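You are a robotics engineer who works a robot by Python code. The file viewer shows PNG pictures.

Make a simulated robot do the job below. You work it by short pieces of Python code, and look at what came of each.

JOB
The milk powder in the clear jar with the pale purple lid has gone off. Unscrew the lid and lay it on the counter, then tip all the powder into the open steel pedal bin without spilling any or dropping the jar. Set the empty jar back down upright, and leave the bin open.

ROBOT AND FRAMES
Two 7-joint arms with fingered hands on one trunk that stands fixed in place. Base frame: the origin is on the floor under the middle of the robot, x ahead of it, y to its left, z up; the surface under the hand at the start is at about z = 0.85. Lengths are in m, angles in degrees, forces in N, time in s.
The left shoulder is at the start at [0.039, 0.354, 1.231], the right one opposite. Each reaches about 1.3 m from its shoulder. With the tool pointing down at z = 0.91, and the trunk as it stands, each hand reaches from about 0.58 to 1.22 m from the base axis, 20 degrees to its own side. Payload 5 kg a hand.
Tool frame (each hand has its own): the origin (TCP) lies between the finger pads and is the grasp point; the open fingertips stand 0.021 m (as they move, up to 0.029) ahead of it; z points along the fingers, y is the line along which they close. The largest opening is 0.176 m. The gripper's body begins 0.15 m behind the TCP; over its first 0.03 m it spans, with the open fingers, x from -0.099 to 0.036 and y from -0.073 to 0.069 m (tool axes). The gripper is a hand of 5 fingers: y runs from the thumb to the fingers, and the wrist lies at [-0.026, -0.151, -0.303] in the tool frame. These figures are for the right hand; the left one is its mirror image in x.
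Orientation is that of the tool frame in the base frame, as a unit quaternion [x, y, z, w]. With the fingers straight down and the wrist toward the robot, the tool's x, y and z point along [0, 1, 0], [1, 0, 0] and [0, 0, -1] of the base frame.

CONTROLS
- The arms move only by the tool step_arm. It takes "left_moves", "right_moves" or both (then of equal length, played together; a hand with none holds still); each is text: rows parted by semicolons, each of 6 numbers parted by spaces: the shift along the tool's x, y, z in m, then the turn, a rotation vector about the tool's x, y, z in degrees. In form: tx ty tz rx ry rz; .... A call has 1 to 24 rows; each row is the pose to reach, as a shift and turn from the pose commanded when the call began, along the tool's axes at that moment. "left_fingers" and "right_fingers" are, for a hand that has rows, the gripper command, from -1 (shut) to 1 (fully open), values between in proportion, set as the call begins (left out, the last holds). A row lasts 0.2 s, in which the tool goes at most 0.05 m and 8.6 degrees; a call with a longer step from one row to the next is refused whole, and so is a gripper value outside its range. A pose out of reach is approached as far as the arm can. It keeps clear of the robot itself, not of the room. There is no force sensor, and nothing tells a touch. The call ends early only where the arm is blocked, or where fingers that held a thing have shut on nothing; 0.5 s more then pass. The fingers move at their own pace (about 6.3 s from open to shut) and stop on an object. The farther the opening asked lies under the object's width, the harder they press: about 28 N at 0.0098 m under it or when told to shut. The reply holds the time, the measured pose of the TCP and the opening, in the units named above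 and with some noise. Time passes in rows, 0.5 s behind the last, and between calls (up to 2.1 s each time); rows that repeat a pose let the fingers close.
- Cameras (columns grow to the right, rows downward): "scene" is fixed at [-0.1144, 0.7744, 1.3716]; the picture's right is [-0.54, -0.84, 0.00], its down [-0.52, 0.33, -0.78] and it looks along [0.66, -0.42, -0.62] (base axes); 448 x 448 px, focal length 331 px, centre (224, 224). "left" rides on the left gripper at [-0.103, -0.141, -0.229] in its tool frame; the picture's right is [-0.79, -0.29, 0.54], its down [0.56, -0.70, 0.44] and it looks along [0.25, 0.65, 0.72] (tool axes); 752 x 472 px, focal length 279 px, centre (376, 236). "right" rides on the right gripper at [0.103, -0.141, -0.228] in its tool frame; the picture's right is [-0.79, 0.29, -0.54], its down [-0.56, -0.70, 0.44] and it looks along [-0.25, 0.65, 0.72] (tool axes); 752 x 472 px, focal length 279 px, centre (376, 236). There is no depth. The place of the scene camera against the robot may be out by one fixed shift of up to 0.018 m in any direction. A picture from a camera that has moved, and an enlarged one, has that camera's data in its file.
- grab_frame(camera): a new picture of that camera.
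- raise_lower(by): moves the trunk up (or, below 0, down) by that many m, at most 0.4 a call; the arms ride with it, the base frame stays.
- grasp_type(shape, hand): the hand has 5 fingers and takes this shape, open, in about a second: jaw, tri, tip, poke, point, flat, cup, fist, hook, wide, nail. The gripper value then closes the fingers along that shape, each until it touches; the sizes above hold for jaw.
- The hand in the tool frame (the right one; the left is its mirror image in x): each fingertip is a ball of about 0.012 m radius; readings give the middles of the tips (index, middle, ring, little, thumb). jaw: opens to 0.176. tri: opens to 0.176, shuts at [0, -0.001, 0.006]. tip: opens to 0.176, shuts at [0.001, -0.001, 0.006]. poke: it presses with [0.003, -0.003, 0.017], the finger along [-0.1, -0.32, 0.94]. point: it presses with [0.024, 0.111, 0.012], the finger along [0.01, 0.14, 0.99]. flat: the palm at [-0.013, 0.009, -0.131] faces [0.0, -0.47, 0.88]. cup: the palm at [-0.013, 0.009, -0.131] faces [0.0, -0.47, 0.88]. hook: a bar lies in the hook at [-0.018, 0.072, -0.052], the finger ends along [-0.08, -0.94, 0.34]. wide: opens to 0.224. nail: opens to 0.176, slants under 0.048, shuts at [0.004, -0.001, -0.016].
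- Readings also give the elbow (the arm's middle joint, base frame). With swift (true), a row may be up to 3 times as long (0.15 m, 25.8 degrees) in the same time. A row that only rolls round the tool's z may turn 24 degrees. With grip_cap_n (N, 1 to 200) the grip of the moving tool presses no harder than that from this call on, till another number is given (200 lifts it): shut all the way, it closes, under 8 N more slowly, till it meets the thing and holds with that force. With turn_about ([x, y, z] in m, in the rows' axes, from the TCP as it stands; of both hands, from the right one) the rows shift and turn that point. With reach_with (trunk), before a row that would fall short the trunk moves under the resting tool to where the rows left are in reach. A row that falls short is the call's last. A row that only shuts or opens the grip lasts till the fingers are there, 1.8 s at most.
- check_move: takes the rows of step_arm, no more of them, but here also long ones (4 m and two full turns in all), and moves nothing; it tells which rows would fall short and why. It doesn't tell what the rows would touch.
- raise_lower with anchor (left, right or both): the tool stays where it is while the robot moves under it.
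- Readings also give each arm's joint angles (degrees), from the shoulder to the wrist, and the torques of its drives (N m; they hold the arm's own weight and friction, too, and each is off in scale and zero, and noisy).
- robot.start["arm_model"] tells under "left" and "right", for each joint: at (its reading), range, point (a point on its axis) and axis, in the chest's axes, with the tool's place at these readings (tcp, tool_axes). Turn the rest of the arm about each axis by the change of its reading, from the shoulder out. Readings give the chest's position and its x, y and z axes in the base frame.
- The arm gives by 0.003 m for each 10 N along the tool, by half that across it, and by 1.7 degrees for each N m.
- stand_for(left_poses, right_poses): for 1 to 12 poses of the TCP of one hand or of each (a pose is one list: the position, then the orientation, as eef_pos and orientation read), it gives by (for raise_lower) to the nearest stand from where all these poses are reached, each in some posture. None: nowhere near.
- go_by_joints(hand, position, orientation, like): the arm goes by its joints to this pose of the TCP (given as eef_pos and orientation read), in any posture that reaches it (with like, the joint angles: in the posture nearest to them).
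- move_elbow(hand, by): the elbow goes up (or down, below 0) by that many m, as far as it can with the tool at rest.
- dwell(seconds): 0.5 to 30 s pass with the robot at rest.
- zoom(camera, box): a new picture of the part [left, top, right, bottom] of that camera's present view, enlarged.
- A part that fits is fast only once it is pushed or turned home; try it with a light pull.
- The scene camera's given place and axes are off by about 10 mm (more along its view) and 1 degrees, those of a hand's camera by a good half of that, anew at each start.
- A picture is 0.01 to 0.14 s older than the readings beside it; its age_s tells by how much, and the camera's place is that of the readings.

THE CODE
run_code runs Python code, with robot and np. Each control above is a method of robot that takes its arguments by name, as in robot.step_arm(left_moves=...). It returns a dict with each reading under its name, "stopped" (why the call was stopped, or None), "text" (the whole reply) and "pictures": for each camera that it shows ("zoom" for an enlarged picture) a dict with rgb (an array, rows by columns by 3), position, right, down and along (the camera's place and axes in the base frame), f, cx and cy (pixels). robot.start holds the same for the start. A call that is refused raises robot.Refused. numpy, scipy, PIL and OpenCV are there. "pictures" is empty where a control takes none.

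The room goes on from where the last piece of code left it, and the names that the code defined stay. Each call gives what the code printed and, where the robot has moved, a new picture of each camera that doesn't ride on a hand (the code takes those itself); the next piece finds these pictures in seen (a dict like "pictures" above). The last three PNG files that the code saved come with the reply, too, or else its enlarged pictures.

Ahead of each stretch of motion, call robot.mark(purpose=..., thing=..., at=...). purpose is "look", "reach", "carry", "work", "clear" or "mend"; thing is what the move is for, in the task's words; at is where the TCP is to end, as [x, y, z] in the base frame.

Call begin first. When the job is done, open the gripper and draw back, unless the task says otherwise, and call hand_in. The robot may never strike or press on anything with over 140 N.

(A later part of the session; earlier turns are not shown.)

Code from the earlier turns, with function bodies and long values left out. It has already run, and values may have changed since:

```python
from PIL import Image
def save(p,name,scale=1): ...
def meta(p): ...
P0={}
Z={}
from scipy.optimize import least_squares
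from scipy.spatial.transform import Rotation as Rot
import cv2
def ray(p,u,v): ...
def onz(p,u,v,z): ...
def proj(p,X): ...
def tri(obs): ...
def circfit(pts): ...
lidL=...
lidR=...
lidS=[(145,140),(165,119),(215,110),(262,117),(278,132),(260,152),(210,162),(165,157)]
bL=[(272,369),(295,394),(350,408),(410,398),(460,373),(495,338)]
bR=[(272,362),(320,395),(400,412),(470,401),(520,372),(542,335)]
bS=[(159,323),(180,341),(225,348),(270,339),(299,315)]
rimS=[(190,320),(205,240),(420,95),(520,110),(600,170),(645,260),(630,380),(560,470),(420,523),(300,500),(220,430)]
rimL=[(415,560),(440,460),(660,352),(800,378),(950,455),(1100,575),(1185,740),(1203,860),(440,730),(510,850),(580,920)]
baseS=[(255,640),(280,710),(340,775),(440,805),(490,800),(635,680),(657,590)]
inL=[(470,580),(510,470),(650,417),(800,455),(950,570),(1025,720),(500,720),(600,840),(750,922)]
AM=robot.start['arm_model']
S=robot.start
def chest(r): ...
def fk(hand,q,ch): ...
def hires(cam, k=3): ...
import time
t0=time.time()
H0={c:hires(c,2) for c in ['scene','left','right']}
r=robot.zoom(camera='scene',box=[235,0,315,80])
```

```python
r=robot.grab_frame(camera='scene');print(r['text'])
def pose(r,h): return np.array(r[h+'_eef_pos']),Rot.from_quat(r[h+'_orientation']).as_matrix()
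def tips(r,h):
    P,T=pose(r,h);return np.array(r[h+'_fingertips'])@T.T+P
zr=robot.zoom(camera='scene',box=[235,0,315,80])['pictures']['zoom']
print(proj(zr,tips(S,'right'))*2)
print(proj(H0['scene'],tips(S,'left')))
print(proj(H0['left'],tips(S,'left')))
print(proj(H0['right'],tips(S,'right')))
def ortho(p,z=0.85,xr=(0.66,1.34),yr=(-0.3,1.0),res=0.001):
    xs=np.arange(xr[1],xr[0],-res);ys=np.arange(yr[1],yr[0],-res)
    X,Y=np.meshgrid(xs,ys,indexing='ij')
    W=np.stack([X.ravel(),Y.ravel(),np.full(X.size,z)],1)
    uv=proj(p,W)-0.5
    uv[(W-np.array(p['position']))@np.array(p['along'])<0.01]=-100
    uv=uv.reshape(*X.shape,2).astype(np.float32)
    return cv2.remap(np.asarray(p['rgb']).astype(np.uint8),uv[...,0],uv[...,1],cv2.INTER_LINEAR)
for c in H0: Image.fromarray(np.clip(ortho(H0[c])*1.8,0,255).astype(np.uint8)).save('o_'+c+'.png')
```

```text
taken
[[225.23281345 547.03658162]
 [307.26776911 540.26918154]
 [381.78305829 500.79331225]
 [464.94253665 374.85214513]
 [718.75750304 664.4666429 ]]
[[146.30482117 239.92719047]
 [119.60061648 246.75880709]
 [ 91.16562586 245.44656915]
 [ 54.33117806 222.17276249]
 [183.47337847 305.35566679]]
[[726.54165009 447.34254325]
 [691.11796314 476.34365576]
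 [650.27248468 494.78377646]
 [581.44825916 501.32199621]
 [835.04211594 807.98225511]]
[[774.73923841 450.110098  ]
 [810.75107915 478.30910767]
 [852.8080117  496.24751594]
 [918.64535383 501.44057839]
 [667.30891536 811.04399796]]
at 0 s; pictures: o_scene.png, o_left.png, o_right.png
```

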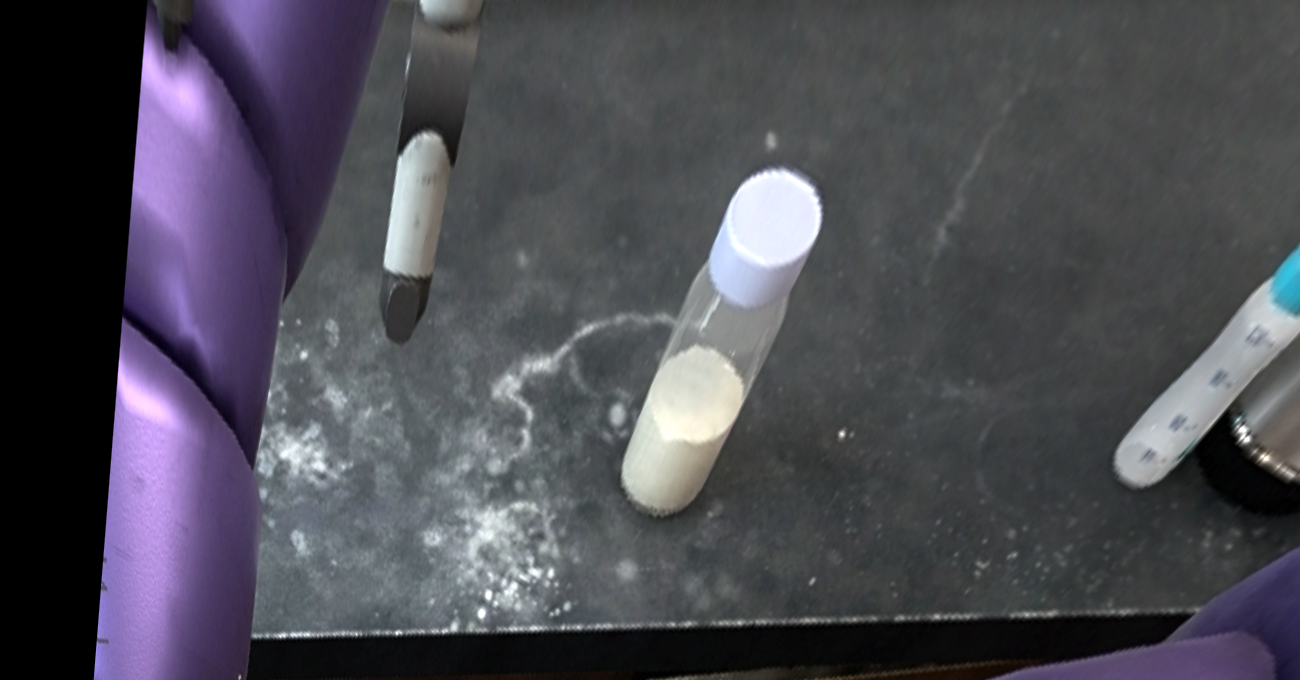

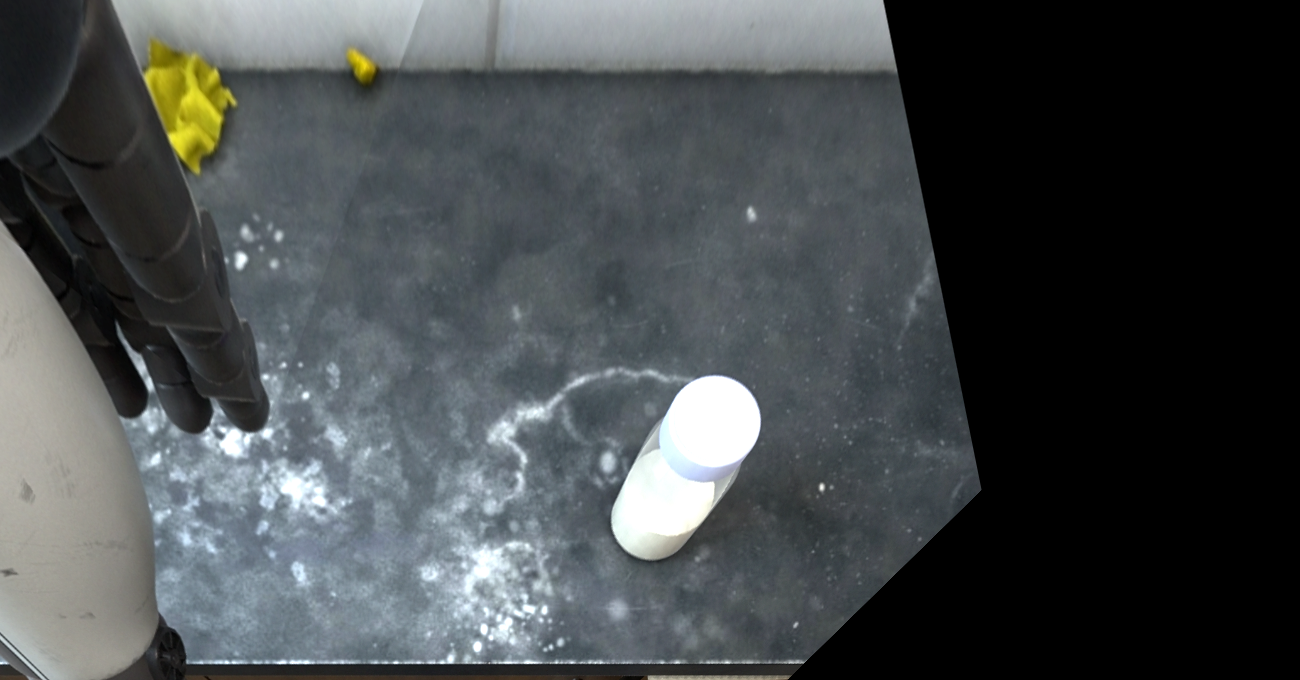

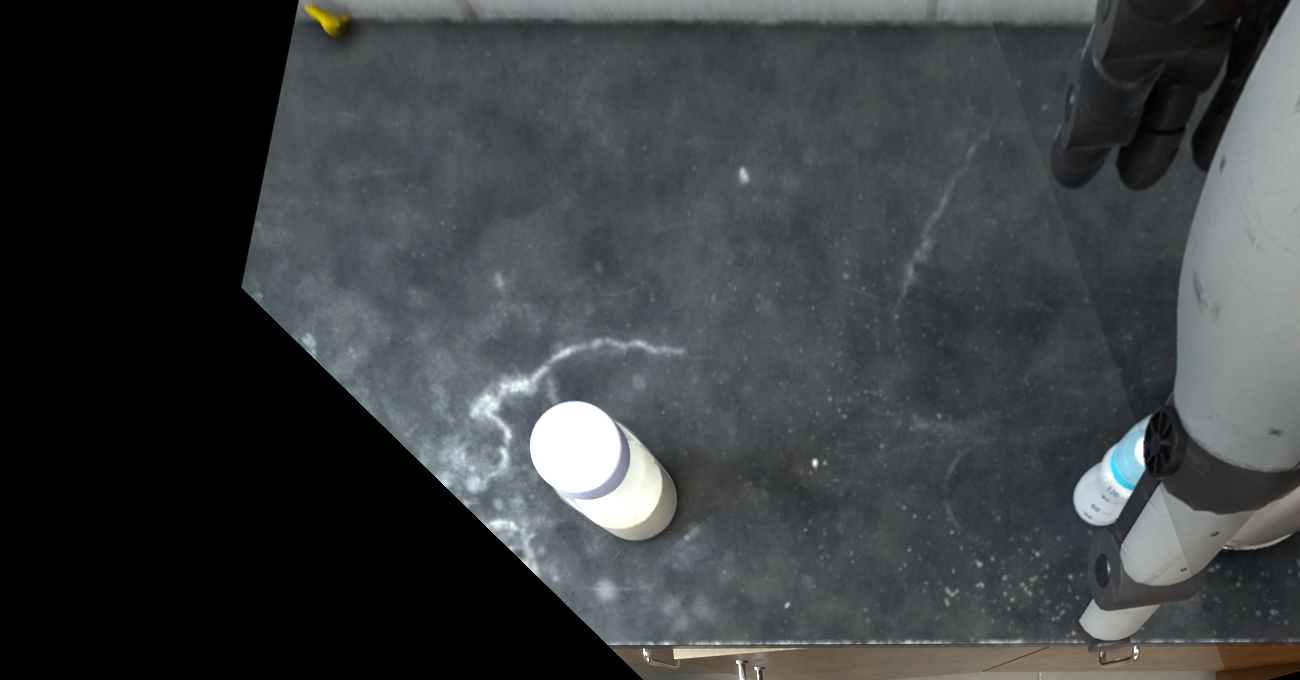

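```python
CAMS=['scene','left','right']
D={c:np.zeros(6) for c in CAMS}   # corrections in the camera's own axes
def corr(p,cam=None,d=None):
    cam=cam or p['cam']; d=D[cam] if d is None else d
    R=np.stack([p['right'],p['down'],p['along']],1).astype(float)
    R2=R@Rot.from_rotvec(d[3:]).as_matrix()
    q=dict(p);q.update(position=np.array(p['position'])+R@d[:3],right=R2[:,0],down=R2[:,1],along=R2[:,2])
    return q
def o2w(c,r,z=0.85): return np.array([1.34-r*0.001,1.0-c*0.001,z])
man=[dict(scene=(771,141),left=(751,213),right=(743,175)),dict(scene=(842,434),left=(822,487),right=(814,463)),dict(scene=(812,581),left=(796,625),right=(787,605)),
dict(scene=(627,570),left=(618,609),right=(605,591)),dict(scene=(521,259),left=(516,313),right=(499,281)),dict(scene=(303,355),left=(305,396)),dict(scene=(298,541),left=(299,572))]
import itertools
PAIRS=[]  # (pa,uva,pb,uvb,plane)
for a,b in itertools.combinations(CAMS,2):
    m=[x for x in man if a in x and b in x]
    PAIRS.append((H0[a],proj(H0[a],[o2w(*x[a]) for x in m]),H0[b],proj(H0[b],[o2w(*x[b]) for x in m]),'c'))
for k in Z: Z[k]['cam']=k[1:] if k[0]=='b' else k
for k in P0: P0[k]['cam']=k
zr['cam']='scene'
FLOOR=[(Z['bscene'],np.array([[703/2,254/2]]),Z['bleft'],np.array([[1037/2,265/2]]),'f'),(Z['bscene'],np.array([[703/2,254/2]]),P0['right'],np.array([[190/2,808/2]]),'f')]
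KNOWN=[(zr,np.array([(203,483),(284,478),(360,440),(445,310),(692,610)])/2,tips(S,'right'),0.003),
 (H0['scene'],np.array([(177,297)]),tips(S,'left')[4:],0.004),
 (H0['left'],np.array([(730,458),(694,486)]),tips(S,'left')[:2],0.002),
 (H0['right'],np.array([(775,437),(810,464)]),tips(S,'right')[:2],0.002)]
def rays(p,uv):
    d=np.array(p['along'])[None]+np.outer((uv[:,0]-p['cx'])/p['f'],p['right'])+np.outer((uv[:,1]-p['cy'])/p['f'],p['down'])
    return np.array(p['position']),d/np.linalg.norm(d,axis=1)[:,None]
def onzs(p,uv,z):
    o,d=rays(p,np.array(uv,float));return o+d*((z-o[2])/d[:,2])[:,None]
HZ=0.85
def ba(pairs):
    global HZ
    def res(x):
        d={c:x[6*i:6*i+6] for i,c in enumerate(CAMS)};h=x[18];out=[]
        for pa,ua,pb,ub,pl in pairs:
            z=h if pl=='c' else 0
            s=(0.001 if pl=='c' else 0.004)*max(1,np.sqrt(len(ua)/15))
            out.append(((onzs(corr(pa,d=d[pa['cam']]),ua,z)-onzs(corr(pb,d=d[pb['cam']]),ub,z))[:,:2]/s).ravel())
        for p,uv,X,s in KNOWN:
            o,dd=rays(corr(p,d=d[p['cam']]),uv);out.append((np.cross(X-o,dd)/s).ravel())
        for c in CAMS:
            k=1 if c=='scene' else 0.6
            out.append(d[c][:3]/(0.012 if c=='scene' else 0.005));out.append(d[c][3:]/np.radians(k))
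        out.append([(h-0.85)/0.005])
        return np.concatenate(out)
    r=least_squares(res,np.r_[np.concatenate([D[c] for c in CAMS]),HZ],x_scale=0.01,loss='soft_l1',f_scale=2)
    for i,c in enumerate(CAMS): D[c]=r.x[6*i:6*i+6];print(c,(D[c][:3]*1000).round(1),np.degrees(D[c][3:]).round(2))
    HZ=r.x[18];print('h',HZ,'rms',np.sqrt(np.mean(r.fun**2)))
ba(PAIRS+FLOOR)
def match(pa,pb,search=8,thr=0.75,hw=22):
    ca,cb=corr(pa),corr(pb)
    def prep(p):
        g=cv2.cvtColor(ortho(p,HZ),cv2.COLOR_RGB2GRAY).astype(np.float32)
        return cv2.GaussianBlur(g,(0,0),1.5)-cv2.GaussianBlur(g,(0,0),10),g
    A,ga=prep(ca);B,gb=prep(cb);wa=[];wb=[]
    for r in range(100,615,25):
        for c in range(40,1260,25):
            t=A[r-hw:r+hw+1,c-hw:c+hw+1]
            if c-hw-search<0: continue
            s=B[r-hw-search:r+hw+search+1,c-hw-search:c+hw+search+1]
            if ga[r-hw:r+hw+1,c-hw:c+hw+1].min()<3 or gb[r-hw:r+hw+1,c-hw:c+hw+1].min()<3 or t.std()<1.0: continue
            m=cv2.matchTemplate(s,t,cv2.TM_CCOEFF_NORMED);_,v,_,(j,i)=cv2.minMaxLoc(m)
            if v<thr or i in(0,m.shape[0]-1) or j in(0,m.shape[1]-1): continue
            di=0.5*(m[i-1,j]-m[i+1,j])/(m[i-1,j]-2*v+m[i+1,j]);dj=0.5*(m[i,j-1]-m[i,j+1])/(m[i,j-1]-2*v+m[i,j+1])
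            wa.append(o2w(c,r,HZ));wb.append(o2w(c+j+dj-search,r+i+di-search,HZ))
    wa=np.array(wa);wb=np.array(wb)
    if len(wa)<8: print('few',len(wa));return None
    Hm,inl=cv2.findHomography(wa[:,:2]*1000,wb[:,:2]*1000,cv2.RANSAC,1.2);inl=inl.ravel()>0
    print(pa['cam'],pb['cam'],len(wa),inl.sum(),'mean shift',((wb-wa)[inl].mean(0)*1000).round(1))
    return (pa,proj(ca,wa[inl]),pb,proj(cb,wb[inl]),'c')
AUTO=[match(H0[a],H0[b]) for a,b in itertools.combinations(CAMS,2)]
ba(AUTO+FLOOR)
for z in [0.96,0.965,0.97]:
    print(z,[circfit(onzs(corr(Z[c]),l,z))[0] for c,l in [('left',lidL),('right',lidR),('scene',lidS)]])
print([circfit(onzs(corr(Z[c]),l,HZ+0.002))[0] for c,l in [('left',bL),('right',bR),('scene',bS)]])
for z in [0.3,0.32,0.35,0.38]:
    print(z,[circfit(onzs(corr(Z[c]),np.array(l)/2,z))[0] for c,l in [('bscene',rimS),('bleft',rimL)]])
print(circfit(onzs(corr(Z['bscene']),np.array(baseS)/2,0)))
```

```text
scene [ 5.3 -1.2  3.1] [-0.69 -0.14  0.49]
left [ 0.9 -1.6  2.7] [ 0.72 -0.6  -0.38]
right [-1.1  5.7  0.4] [-0.52  0.35 -0.27]
h 0.8530050858227668 rms 0.4167174982594432
scene left 286 269 mean shift [-0.2  0.4  0. ]
scene right 247 232 mean shift [ 0.2 -0.5  0. ]
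left right 333 327 mean shift [ 0.5 -0.6  0. ]
scene [ 4.  -2.5  1.6] [-0.78 -0.02  0.42]
left [-0.3 -2.   3.5] [ 0.63 -0.4  -0.41]
right [0.  5.1 1.6] [-0.6   0.16 -0.38]
h 0.8523822280451797 rms 0.09086565476620895
0.96 [array([0.8293, 0.35  , 0.0351]), array([0.8291, 0.3502, 0.035 ]), array([0.8282, 0.3505, 0.0354])]
0.965 [array([0.8244, 0.3531, 0.0346]), array([0.8266, 0.3474, 0.0346]), array([0.8168, 0.3555, 0.035 ])]
0.97 [array([0.8195, 0.3563, 0.0341]), array([0.8242, 0.3446, 0.0342]), array([0.8054, 0.3606, 0.0345])]
[array([0.8313, 0.3486, 0.0407]), array([0.8302, 0.3513, 0.0404]), array([0.8306, 0.3497, 0.0396])]
0.3 [array([0.4736, 0.5384, 0.125 ]), array([0.4456, 0.5476, 0.1265])]
0.32 [array([0.4626, 0.5427, 0.1227]), array([0.4463, 0.5481, 0.124 ])]
0.35 [array([0.4462, 0.5491, 0.1192]), array([0.4475, 0.5488, 0.1203])]
0.38 [array([0.4298, 0.5556, 0.1157]), array([0.4486, 0.5495, 0.1165])]
(array([0.4524, 0.5473, 0.126 ]), np.float64(0.0004))
at 0 s; pictures: none, as the robot has not moved
```

```python
JAR=np.array([0.8305,0.3495]);BIN=np.array([0.448,0.549])
def circ(c,r,n=np.array([0,0,1.]),N=90):
    n=n/np.linalg.norm(n);a=np.cross(n,[1,0.1,0.05]);a/=np.linalg.norm(a);b=np.cross(n,a);t=np.linspace(0,2*np.pi,N)
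    return np.array(c)+r*(np.outer(np.cos(t),a)+np.outer(np.sin(t),b))
def overlay(p,curves,name,k=2,gain=1.0):
    im=cv2.resize(np.clip(np.asarray(p['rgb'])*gain,0,255).astype(np.uint8),None,fx=k,fy=k,interpolation=cv2.INTER_CUBIC)
    for cu in curves:
        for u,v in proj(corr(p),cu)*k:
            if abs(u)<1e4 and abs(v)<1e4: cv2.circle(im,(int(u),int(v)),1,(255,60,0),-1)
    Image.fromarray(im).save(name)
cur=[circ([*JAR,z],r) for z,r in [(0.959,0.035),(0.9435,0.035),(0.932,0.04),(0.856,0.04),(0.889,0.039)]]
overlay(Z['scene'],cur,'a.png',2,1.6);overlay(Z['left'],cur,'b.png',2,1.3)
pb=corr(Z['bleft'])
print('hinge',onzs(pb,[(465/2,405/2),(612/2,340/2)],0.355))
for z in [0.46,0.47]: print('lid centre/sides',onzs(pb,[(503/2,313/2),(205/2,425/2),(812/2,160/2)],z).round(3))
print('lid top',onzs(pb,[(460/2,235/2)],0.59).round(3))
def Rl(psi,th):
    psi,th=np.radians([psi,th]);h=np.array([np.cos(psi),np.sin(psi),0]);up=np.array([0,0,1.])
    z=h*np.cos(th)-up*np.sin(th);x=-up*np.cos(th)-h*np.sin(th);return np.stack([x,np.cross(z,x),z],1)
def Rr(phi):
    phi=np.radians(phi);y=np.array([np.cos(phi),np.sin(phi),0]);z=np.array([0,0,-1.]);return np.stack([np.cross(y,z),y,z],1)
def P7(P,T): return [float(v) for v in np.r_[P,Rot.from_matrix(T).as_quat()]]
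r=robot.stand_for(left_poses=[P7([0.448,0.549,0.47],Rl(-30,30))]);print(r)
```

```text
hinge [[0.56871502 0.58270054 0.355     ]
 [0.56881473 0.51495062 0.355     ]]
lid centre/sides [[0.582 0.548 0.46 ]
 [0.589 0.676 0.46 ]
 [0.586 0.421 0.46 ]]
lid centre/sides [[0.581 0.549 0.47 ]
 [0.588 0.674 0.47 ]
 [0.585 0.423 0.47 ]]
lid top [[0.593 0.548 0.59 ]]
{'stopped': None, 'text': 'by: 0.0', 'by': 0.0, 'pictures': {}}
at 0 s; pictures: scene, a.png, b.png
```

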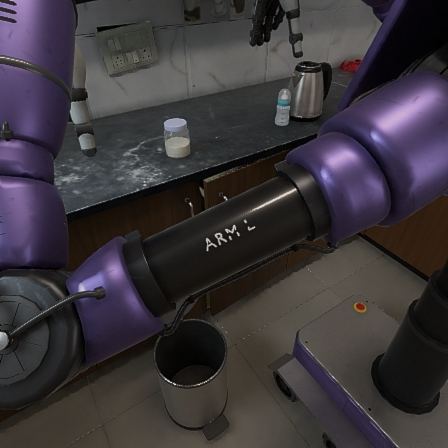

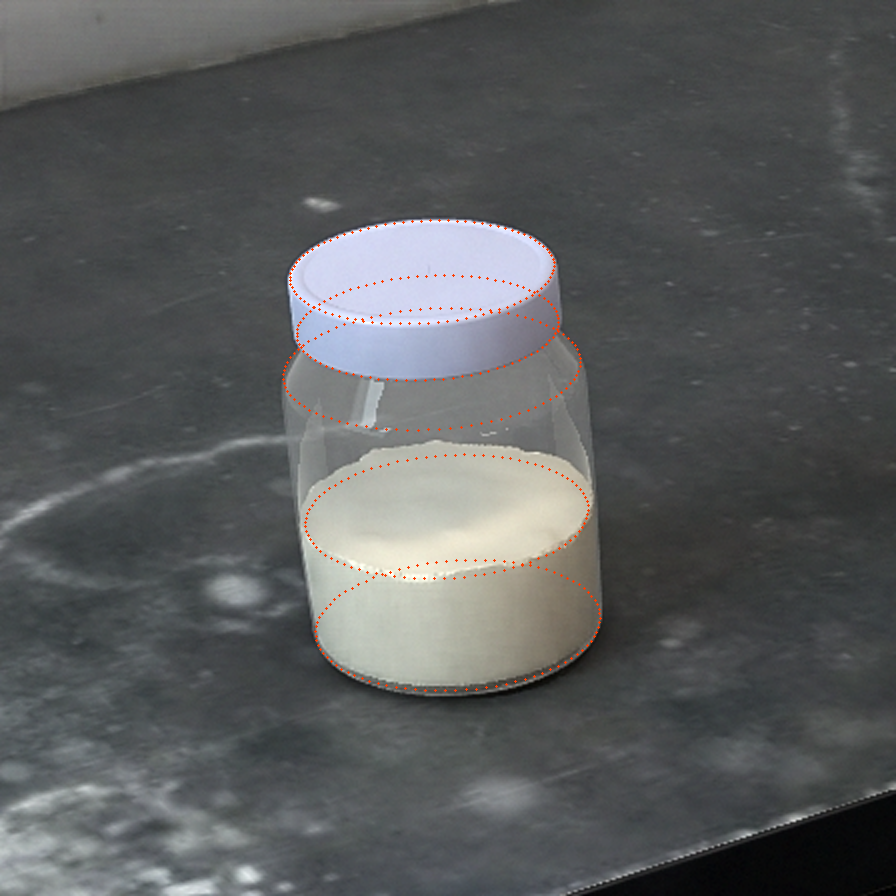

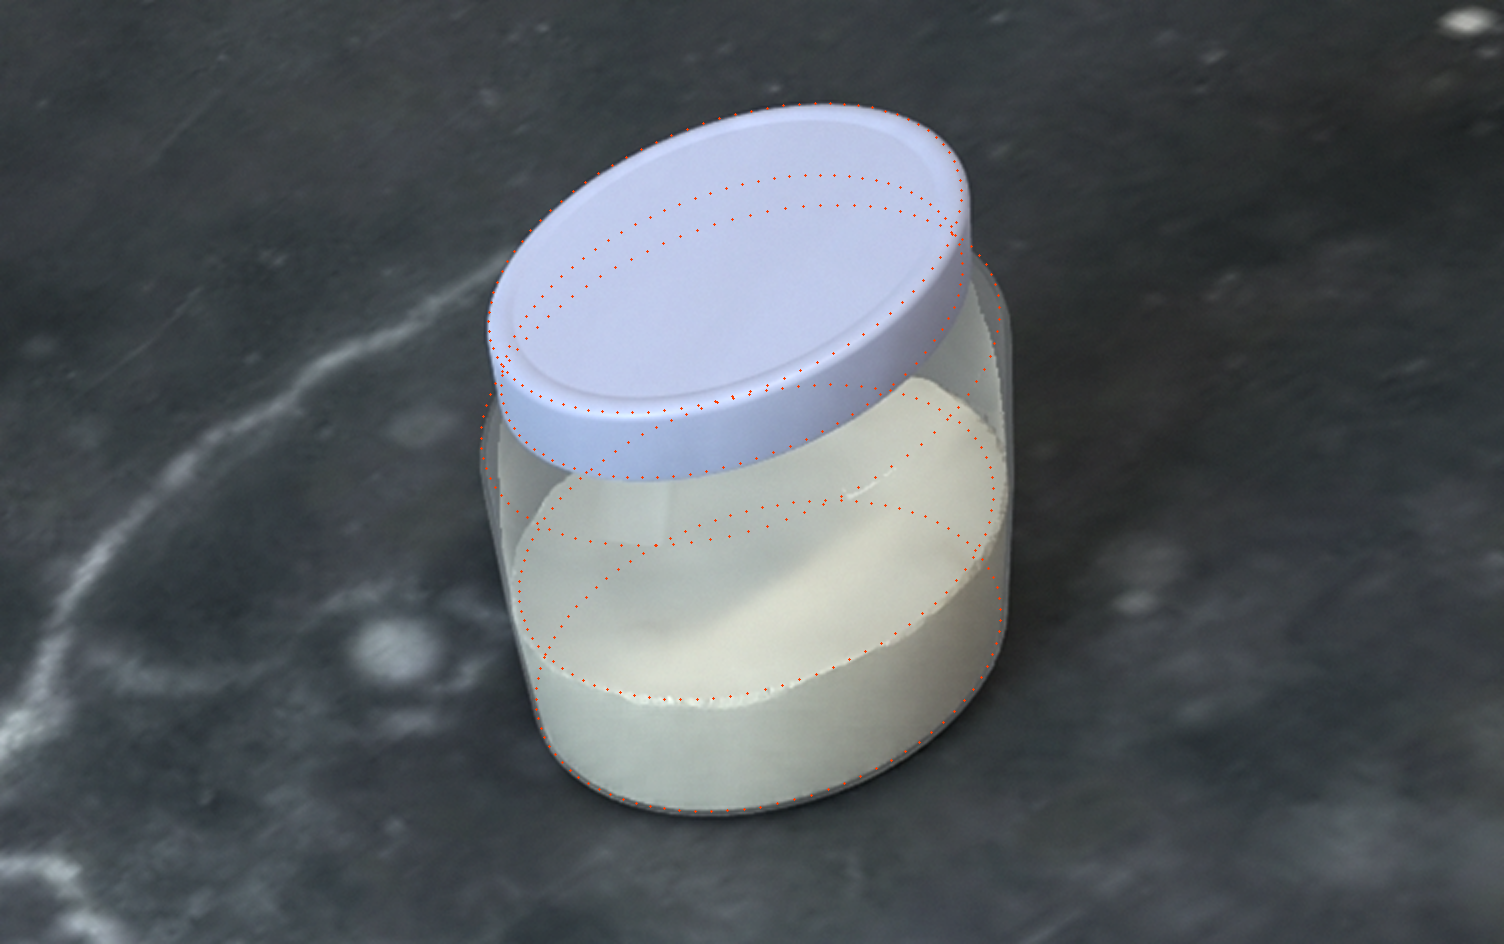

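```python
robot.mark(purpose='reach',thing='the clear jar',at=[0.83,0.35,0.91])
R_=robot.grasp_type(shape='tri',hand='left');print(R_['text'])
p=robot.grab_frame(camera='left')['pictures']['left'];save(p,'l.png',2)
for h in ['left','right']:
    P,T,pts,axs=fk(h,R_[h+'_joint angles'],chest(R_));print(P.round(4),R_[h+'_eef_pos'])
```

```text
time: 0.9
left_eef_pos: [0.6218, 0.6752, 1.0853]
left_orientation: [0.705, 0.709, 0.0, -0.004]
left_width: 0.174
left_shape: tri
left_fingertips: [[-0.0147, 0.0987, 0.006], [0.0147, 0.1, 0.0069], [0.0441, -0.0119, -0.0927], [0.0628, -0.0164, -0.0964], [-0.0003, -0.101, 0.0042]]
left_joint angles: [24.7, 69.4, 16.6, 117.5, 71.4, -97.5, 20.2]
left_joint torques: [25.57, 62.79, 20.11, 4.92, -2.46, 3.45, -0.06]
left_elbow: [0.1299, 0.8244, 1.0889]
right_eef_pos: [0.7649, 0.0171, 1.1519]
right_orientation: [0.707, 0.707, -0.001, -0.001]
right_width: 0.1758
right_shape: jaw
right_fingertips: [[0.0108, 0.1, 0.0063], [-0.0196, 0.0995, 0.0074], [-0.0484, 0.1009, -0.0003], [-0.0746, 0.0982, -0.032], [-0.0001, -0.1011, 0.0038]]
right_joint angles: [86.8, 5.9, -52.7, 96.8, 42.5, -116.8, 63.3]
right_joint torques: [71.28, 0.52, 25.56, 4.98, -4.14, 2.67, -0.35]
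right_elbow: [0.5368, -0.3783, 1.187]
trunk travel left (down, up): [-0.391, 0.41]
chest position: [0.0368, -0.0008, 1.2318]
chest axes: [[0.996, -0.0002, -0.0894], [0.0002, 1.0, -0.0001], [0.0894, 0.0001, 0.996]]
[0.6051 0.6736 1.0952] [0.6218, 0.6752, 1.0853]
[0.7482 0.0155 1.1621] [0.7649, 0.0171, 1.1519]
at 1 s; pictures: scene, l.png
```

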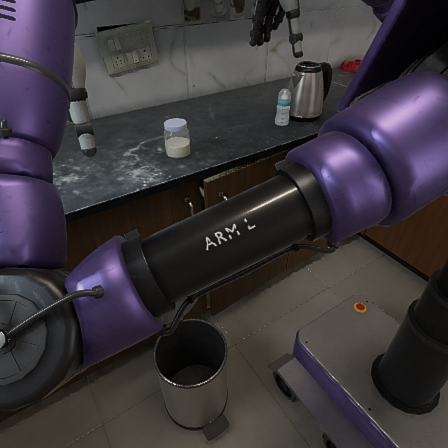

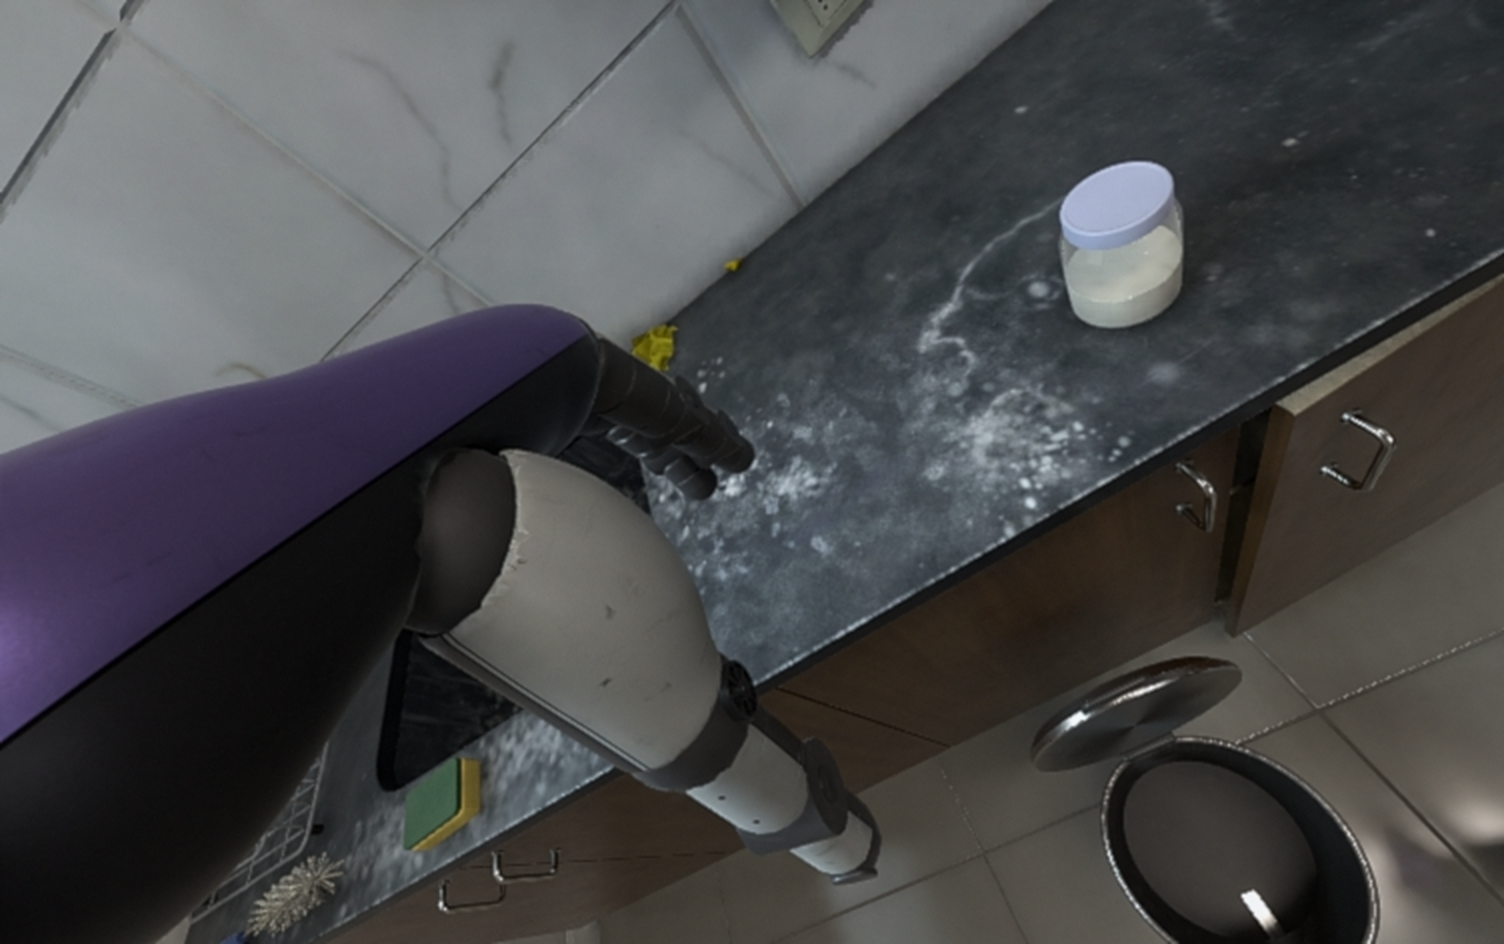

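```python
def mkch(r):
    c,C=chest(r)
    return c+C@CH_t,C@CH_R
def fitch():
    def res(x):
        c,C=chest(S);ch=(c+C@x[:3],C@Rot.from_rotvec(x[3:]).as_matrix());o=[]
        for h in ['left','right']:
            P,T,pts,_=fk(h,S[h+'_joint angles'],ch);Pm,Tm=pose(S,h)
            o+=[P-Pm,0.3*Rot.from_matrix(T@Tm.T).as_rotvec()]
        return np.concatenate(o)
    r=least_squares(res,np.zeros(6));print(r.x.round(4),np.abs(r.fun).max());return r.x[:3],Rot.from_rotvec(r.x[3:]).as_matrix()
CH_t,CH_R=fitch()
def ik(h,P,T,q0,ch,it=30,center=0.02):
    rg=np.array(AM[h]['range']);q=np.clip(np.array(q0,float),rg[:,0],rg[:,1]);mid=rg.mean(1);half=(rg[:,1]-rg[:,0])/2
    for k in range(it):
        p,t,pts,ax=fk(h,q,ch)
        e=np.r_[P-p,0.3*Rot.from_matrix(T@t.T).as_rotvec()]
        J=np.vstack([np.cross(ax,p-pts).T,0.3*ax.T])
        free=np.ones(7)
        for _ in range(3):
            Jf=J*free;Ji=Jf.T@np.linalg.inv(Jf@Jf.T+1e-4*np.eye(6))
            u=(q-mid)/half
            dq=Ji@e+(np.eye(7)-Ji@Jf)@(-center*free*u**5*(k<it-10))
            dq=np.degrees(dq);dq*=min(1,10/ (np.abs(dq).max()+1e-9))
            bad=((q+dq>rg[:,1])|(q+dq<rg[:,0]))&(free>0)&((np.abs(q-rg[:,1])<1e-6)|(np.abs(q-rg[:,0])<1e-6))
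            if not bad.any():break
            free[bad]=0
        q=np.clip(q+dq,rg[:,0],rg[:,1])
    p,t,pts,ax=fk(h,q,ch)
    return q,np.linalg.norm(np.r_[P-p,0.3*Rot.from_matrix(T@t.T).as_rotvec()]),pts
ch=mkch(R_)
for xy in [(0.83,0.35),(0.8,0.2),(0.76,0.15),(0.75,0.08)]:
    P=np.array([*xy,0.966]);q0=np.array(R_['right_joint angles']);Ps=np.array(R_['right_eef_pos'])
    for s in np.linspace(0,1,8): q0,e,_=ik('right',Ps+(P-Ps)*s,Rr(30*s),q0,ch)
    print(xy,q0.round(),round(e,4))
    for sg in [-1,1]:
        q=q0;last=None
        for a in range(10,220,10):
            q,e,pts=ik('right',P,Rr(30+sg*a),q,ch)
            if e>0.001:break
            last=(30+sg*a,q.round(),pts[3].round(2))
        print('   ',last)
```

```text
[0.0178 0.0009 0.0009 0.0007 0.0135 0.0006] 0.00028721561883251687
(0.83, 0.35) [ 92. -18. -79.  53.  56. -69.  43.] 0.0
    (10, array([ 96., -23., -86.,  48.,  56., -76.,  64.]), array([ 0.5 , -0.13,  1.24]))
    (80, array([ 93., -23., -71.,  28.,  91., -66., -34.]), array([ 0.5 , -0.13,  1.22]))
(0.8, 0.2) [ 90.   2. -79.  82.  56. -75.  50.] 0.0
    (-50, array([  99.,  -23.,  -90.,   49.,   61., -109.,  116.]), array([ 0.5 , -0.13,  1.26]))
    (120, array([ 92., -15., -67.,  29., 104., -90., -76.]), array([ 0.53, -0.19,  1.22]))
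(0.76, 0.15) [ 90.   9. -79.  93.  56. -78.  54.] 0.0
    (-70, array([ 104.,  -21., -100.,   52.,   81., -114.,  138.]), array([ 0.51, -0.14,  1.3 ]))
    (150, array([  95.,  -20.,  -72.,   17.,  108., -108., -106.]), array([ 0.51, -0.15,  1.24]))
(0.75, 0.08) [ 89.  17. -78. 101.  56. -78.  53.] 0.0
    (-110, array([ 111.,  -23., -121.,   40.,  118., -115.,  164.]), array([ 0.49, -0.13,  1.33]))
    (170, array([  97.,  -14.,  -86.,   26.,  118., -115., -121.]), array([ 0.53, -0.19,  1.25]))
at 1 s; pictures: none, as the robot has not moved
```

```python
from scipy.spatial.transform import Slerp
TH=35; ZG=0.899; CT=0.852; ZC=0.009
HS=np.array([[-.015,.052,.015,.013],[-.012,.075,-.02,.015],[-.012,.085,-.05,.017],[-.01,.06,-.13,.025],[.015,.052,.015,.013],[.017,.08,-.02,.015],[.019,.09,-.05,.017],[.05,.03,-.05,.02],[.075,.02,-.06,.02],[.075,.04,-.12,.027],
[0,-.052,.013,.014],[0,-.065,-.03,.023],[0,-.07,-.085,.026],[0,-.06,-.15,.042],[.03,0,-.16,.07],[.03,-.05,-.2,.06],[.026,-.1,-.25,.06],[.026,-.151,-.303,.08],[-.103,-.141,-.229,.04]])
T0=Rl(0,TH)
# jar base centre and axis in the left tool frame
JUP=T0.T@np.array([0,0,1.]); JB=np.array([0,0,ZC])-JUP*(ZG-ZC*np.sin(np.radians(TH))-CT)
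JH=0.105
def lpose(xy,zb,psi):
    T=Rl(psi,TH);return np.array([*xy,zb])-T@JB,T
def Rz(a): return Rot.from_euler('z',a,degrees=True).as_matrix()
WR=np.array([.026,-.151,-.303])
def pour(t,beta,waz,lipz,back=0.0):
    b=np.radians(beta);dirv=np.array([np.cos(b),np.sin(b),0])
    Rt=Rot.from_rotvec(np.cross([0,0,1],dirv)*np.radians(t)).as_matrix()
    T=Rt@T0;w=T@WR;yaw=waz-np.degrees(np.arctan2(w[1],w[0]));T=Rz(yaw)@T
    lip=JB+JUP*JH+T0.T@dirv*0.031
    d=Rz(yaw)@dirv
    return np.array([*BIN,lipz])-d*back-T@lip,T,(yaw+beta+180)%360-180
def dist_env(X):
    X=np.atleast_2d(X)
    r=np.linalg.norm(X[:,:2]-BIN,axis=1)
    drim=np.hypot(np.maximum(np.abs(r-0.12)-0.005,0),np.maximum(X[:,2]-0.35,0))
    xl=0.568+(X[:,2]-0.35)*0.1
    dl=np.hypot(np.maximum(np.abs(X[:,0]-xl-0.012)-0.015,0),np.maximum(np.hypot(X[:,1]-0.549,X[:,2]-0.475)-0.128,0))
    dc=np.hypot(np.maximum(0.685-X[:,0],0),np.maximum(X[:,2]-CT,0))
    db=np.linalg.norm(np.maximum(X-np.array([0.38,0.3,0.33]),0),axis=1)
    return np.stack([drim,dl,dc,db],1)
def clear(P,T,pts=None):
    X=HS[:,:3]@T.T+P;d=(dist_env(X)-HS[:,3:]).min(0)
    J=np.vstack([circ(JB+JUP*h,r,JUP,16) for h,r in [(0,.04),(.04,.04),(.08,.04),(JH,.033)]])@T.T+P
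    d=np.minimum(d,dist_env(J).min(0))
    if pts is not None:
        A=np.vstack([np.linspace(pts[1],pts[3],6),np.linspace(pts[3],pts[5],6)]);d=np.minimum(d,dist_env(A).min(0)-0.09)
    return d.round(3)
def simseg(h,q,A,B,n=8):
    sl=Slerp([0,1],Rot.from_matrix([A[1],B[1]]))
    for s in np.linspace(0,1,n+1)[1:]:
        q,e,pts=ik(h,A[0]+(B[0]-A[0])*s,sl(s).as_matrix(),q,ch)
    return q,e,pts
q=np.array(R_['left_joint angles']);A=pose(R_,'left')
for B in [lpose(JAR,CT,-70),lpose((0.755,0.12),CT,-80),lpose((0.6,0.4),CT+0.05,-70),lpose(BIN,0.7,-70),lpose(BIN,0.45,-70)]:
    q,e,pts=simseg('left',q,A,B);A=B;print(B[0].round(3),q.round(),round(e,4),'elbow',pts[3].round(2),'wrist',pts[5].round(2),clear(*B,pts))
qb,Ab=q,A
for beta in [-60,-30,0]:
  for waz in [110,140,170]:
    q,A=qb,Ab;print('beta',beta,'waz',waz)
    for t,lz in [(0,.55),(50,.46),(90,.41),(130,.39),(165,.39)]:
        P,T,az=pour(t,beta,waz,lz);q,e,pts=simseg('left',q,A,(P,T),5);A=(P,T)
        print('  ',t,round(az),q.round(),round(e,3),'el',pts[3].round(2),'wr',pts[5].round(2),clear(P,T,pts))
```

```text
[0.828 0.356 0.899] [ 20.  38.  -4. 111.  54. -56.  58.] 0.0 elbow [0.19 0.66 0.86] wrist [0.6  0.55 1.05] [ 0.441  0.308 -0.     0.549]
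[0.754 0.127 0.899] [ 23.  28. -19. 122.  40. -61.  66.] 0.0 elbow [0.23 0.58 0.82] wrist [0.56 0.36 1.05] [ 0.387  0.316 -0.     0.471]
[0.597 0.407 0.949] [-18.  48.  26. 138.  66. -52.  62.] 0.0 elbow [-0.04  0.74  0.92] wrist [0.37 0.6  1.1 ] [0.552 0.304 0.067 0.607]
[0.445 0.556 0.747] [-36.  24.  42. 121.  93. -56.   7.] 0.0 elbow [-0.21  0.58  0.87] wrist [0.21 0.75 0.9 ] [0.35  0.148 0.154 0.43 ]
[0.445 0.556 0.497] [-23.  14.  35.  92.  93. -59. -23.] 0.0 elbow [-0.14  0.49  0.79] wrist [0.21 0.75 0.65] [0.101 0.052 0.154 0.249]
beta -60 waz 110
   0 -160 [ -6.  30.  22.  69.  98. -80. -37.] 0.0 el [0.01 0.62 0.81] wr [0.37 0.85 0.64] [ 0.095 -0.012  0.092  0.264]
   50 179 [   8.   28.   20.   44.  106.  -96. -102.] 0.0 el [0.11 0.6  0.8 ] wr [0.4  0.86 0.55] [ 0.052 -0.022  0.079  0.263]
   90 173 [  19.   30.   18.   16.  109. -114. -153.] 0.026 el [0.19 0.61 0.82] wr [0.37 0.86 0.48] [0.043 0.016 0.124 0.247]
   130 179 [  13.   28.   18.   16.  120. -114. -169.] 0.161 el [0.15 0.6  0.8 ] wr [0.29 0.84 0.43] [0.02  0.041 0.151 0.237]
   165 -168 [   6.   24.   26.   16.  124. -114. -170.] 0.34 el [0.1  0.57 0.78] wr [0.19 0.79 0.38] [-0.006  0.087  0.197  0.224]
beta -60 waz 140
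   0 -130 [-20.  15.  35.  88.  93. -60. -23.] 0.0 el [-0.11  0.5   0.78] wr [0.23 0.77 0.64] [0.095 0.032 0.135 0.273]
   50 -151 [ -8.  13.  40.  68. 106. -76. -93.] 0.0 el [-0.02  0.49  0.75] wr [0.25 0.8  0.55] [0.052 0.006 0.11  0.28 ]
   90 -157 [   1.   15.   45.   44.  113. -100. -143.] 0.0 el [0.05 0.51 0.75] wr [0.24 0.8  0.45] [0.043 0.013 0.125 0.255]
   130 -151 [   3.    7.   60.   47.  105. -115. -172.] 0.059 el [0.05 0.45 0.74] wr [0.2  0.76 0.43] [0.02  0.045 0.155 0.236]
   165 -138 [  -0.   -6.   70.   72.  104. -115. -172.] 0.2 el [0.02 0.34 0.73] wr [0.15 0.72 0.5 ] [-0.006  0.095  0.201  0.183]
beta -60 waz 170
   0 -100 [-27.  -2.  37. 103.  81. -35.  -9.] 0.0 el [-0.19  0.36  0.79] wr [0.15 0.64 0.64] [0.095 0.07  0.175 0.273]
   50 -121 [-16.  -5.  47.  85. 110. -52. -94.] 0.0 el [-0.1   0.34  0.75] wr [0.16 0.67 0.55] [0.052 0.036 0.147 0.274]
   90 -127 [  -6.   -5.   58.   66.  118.  -81. -145.] 0.0 el [-0.02  0.34  0.74] wr [0.14 0.66 0.45] [0.043 0.031 0.143 0.202]
   130 -121 [  13.  -11.   96.   62.   90. -115. -172.] 0.058 el [0.12 0.3  0.74] wr [0.12 0.63 0.42] [0.02  0.061 0.17  0.202]
   165 -108 [  12.  -19.   96.   83.   94. -115. -172.] 0.218 el [0.11 0.22 0.75] wr [0.09 0.62 0.51] [-0.006  0.091  0.198  0.129]
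beta -30 waz 110
   0 -130 [ -6.  31.  23.  68.  98. -81. -38.] 0.0 el [0.01 0.62 0.81] wr [0.37 0.86 0.64] [ 0.095 -0.003  0.101  0.272]
   50 -164 [ -3.  31.  17.  73.  95. -80. -91.] 0.0 el [0.03 0.62 0.81] wr [0.42 0.82 0.67] [ 0.053 -0.026  0.072  0.273]
   90 170 [  -1.   30.   16.   62.  105.  -94. -145.] 0.0 el [0.05 0.61 0.8 ] wr [0.4  0.83 0.6 ] [0.052 0.015 0.127 0.24 ]
   130 161 [   1.   19.   36.   57.   98. -115. -172.] 0.075 el [0.05 0.54 0.77] wr [0.34 0.84 0.55] [0.069 0.043 0.152 0.23 ]
   165 165 [  -6.   12.   45.   68.  110. -115. -172.] 0.217 el [-0.01  0.48  0.75] wr [0.25 0.81 0.55] [0.017 0.088 0.197 0.228]
beta -30 waz 140
   0 -100 [-20.  15.  36.  88.  94. -61. -24.] 0.0 el [-0.12  0.5   0.79] wr [0.22 0.78 0.64] [0.095 0.046 0.149 0.275]
   50 -134 [-16.  18.  32.  88.  88. -62. -76.] 0.0 el [-0.08  0.53  0.78] wr [0.29 0.77 0.67] [0.053 0.002 0.104 0.284]
   90 -160 [ -13.   14.   34.   80.  101.  -75. -135.] 0.0 el [-0.07  0.5   0.77] wr [0.27 0.77 0.6 ] [0.052 0.013 0.125 0.254]
   130 -169 [  -5.    1.   54.   66.   97. -106. -172.] 0.077 el [-0.01  0.4   0.74] wr [0.19 0.73 0.49] [0.069 0.042 0.152 0.228]
   165 -165 [  -1.   -5.   69.   77.   98. -115. -172.] 0.198 el [0.02 0.34 0.73] wr [0.15 0.74 0.54] [0.017 0.096 0.202 0.186]
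beta -30 waz 170
   0 -70 [-29.  -3.  38. 103.  83. -36. -11.] 0.0 el [-0.2   0.35  0.8 ] wr [0.13 0.64 0.64] [0.095 0.086 0.191 0.269]
   50 -104 [-28.   9.  30. 102.  76. -32. -55.] 0.0 el [-0.18  0.45  0.8 ] wr [0.2  0.66 0.67] [0.053 0.039 0.144 0.287]
   90 -130 [ -23.    1.   34.   94.  104.  -46. -132.] 0.0 el [-0.15  0.39  0.78] wr [0.18 0.65 0.6 ] [0.052 0.028 0.139 0.257]
   130 -139 [   1.  -21.   77.   82.   88.  -96. -172.] 0.085 el [0.03 0.21 0.75] wr [0.12 0.59 0.5 ] [0.069 0.05  0.159 0.213]
   165 -135 [  12.  -20.   95.   89.   88. -115. -172.] 0.215 el [0.11 0.22 0.75] wr [0.09 0.63 0.55] [0.017 0.094 0.2   0.135]
beta 0 waz 110
   0 -100 [ -7.  31.  24.  68.  99. -82. -38.] 0.0 el [-0.    0.62  0.81] wr [0.35 0.87 0.64] [0.095 0.011 0.116 0.274]
   50 -141 [ -8.  38.   9.  90.  75. -69. -66.] 0.0 el [0.   0.66 0.84] wr [0.45 0.74 0.75] [ 0.053 -0.027  0.065  0.283]
   90 155 [ -10.   39.    4.   89.   91.  -75. -145.] 0.0 el [-0.01  0.67  0.85] wr [0.43 0.73 0.71] [0.052 0.014 0.125 0.205]
   130 138 [  -3.   14.   39.   79.   84. -115. -172.] 0.109 el [0.02 0.5  0.75] wr [0.35 0.8  0.65] [0.091 0.051 0.159 0.213]
   165 137 [  -6.   11.   47.   73.  105. -115. -172.] 0.232 el [-0.01  0.47  0.75] wr [0.26 0.81 0.59] [0.028 0.086 0.195 0.229]
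beta 0 waz 140
   0 -70 [-22.  14.  37.  89.  94. -61. -25.] 0.0 el [-0.13  0.5   0.79] wr [0.2  0.78 0.64] [0.095 0.062 0.165 0.27 ]
   50 -111 [-19.  28.  20. 101.  60. -58. -40.] 0.0 el [-0.09  0.6   0.82] wr [0.35 0.72 0.75] [ 0.053 -0.002  0.103  0.288]
   90 -175 [ -22.   35.   10.   99.   85.  -52. -124.] 0.0 el [-0.1   0.64  0.85] wr [0.34 0.69 0.71] [0.052 0.016 0.129 0.227]
   130 168 [ -22.    7.   33.   87.   97.  -83. -172.] 0.144 el [-0.14  0.44  0.78] wr [0.19 0.69 0.57] [0.091 0.042 0.152 0.199]
   165 167 [  -1.   -5.   69.   82.   94. -115. -172.] 0.213 el [0.02 0.34 0.73] wr [0.16 0.75 0.58] [0.028 0.095 0.201 0.188]
beta 0 waz 170
   0 -40 [-30.  -4.  38. 104.  84. -36. -12.] 0.0 el [-0.21  0.34  0.8 ] wr [0.12 0.63 0.64] [0.095 0.099 0.204 0.26 ]
   50 -81 [-26.  16.  24. 111.  35. -51.  -9.] 0.0 el [-0.16  0.51  0.8 ] wr [0.28 0.65 0.75] [0.053 0.041 0.146 0.285]
   90 -145 [-30.  45.  -3. 108.  43. -17. -57.] 0.0 el [-0.12  0.71  0.92] wr [0.28 0.62 0.71] [0.052 0.017 0.127 0.259]
   130 -162 [-33.  41. -14.  91.  23.  33. -76.] 0.0 el [-0.15  0.68  0.91] wr [0.15 0.61 0.56] [0.091 0.042 0.152 0.194]
   165 -163 [-18.  26. -17.  54.   9.  81. -90.] 0.0 el [-0.09  0.56  0.8 ] wr [0.1  0.6  0.38] [0.028 0.095 0.201 0.141]
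at 1 s; pictures: none, as the robot has not moved
```

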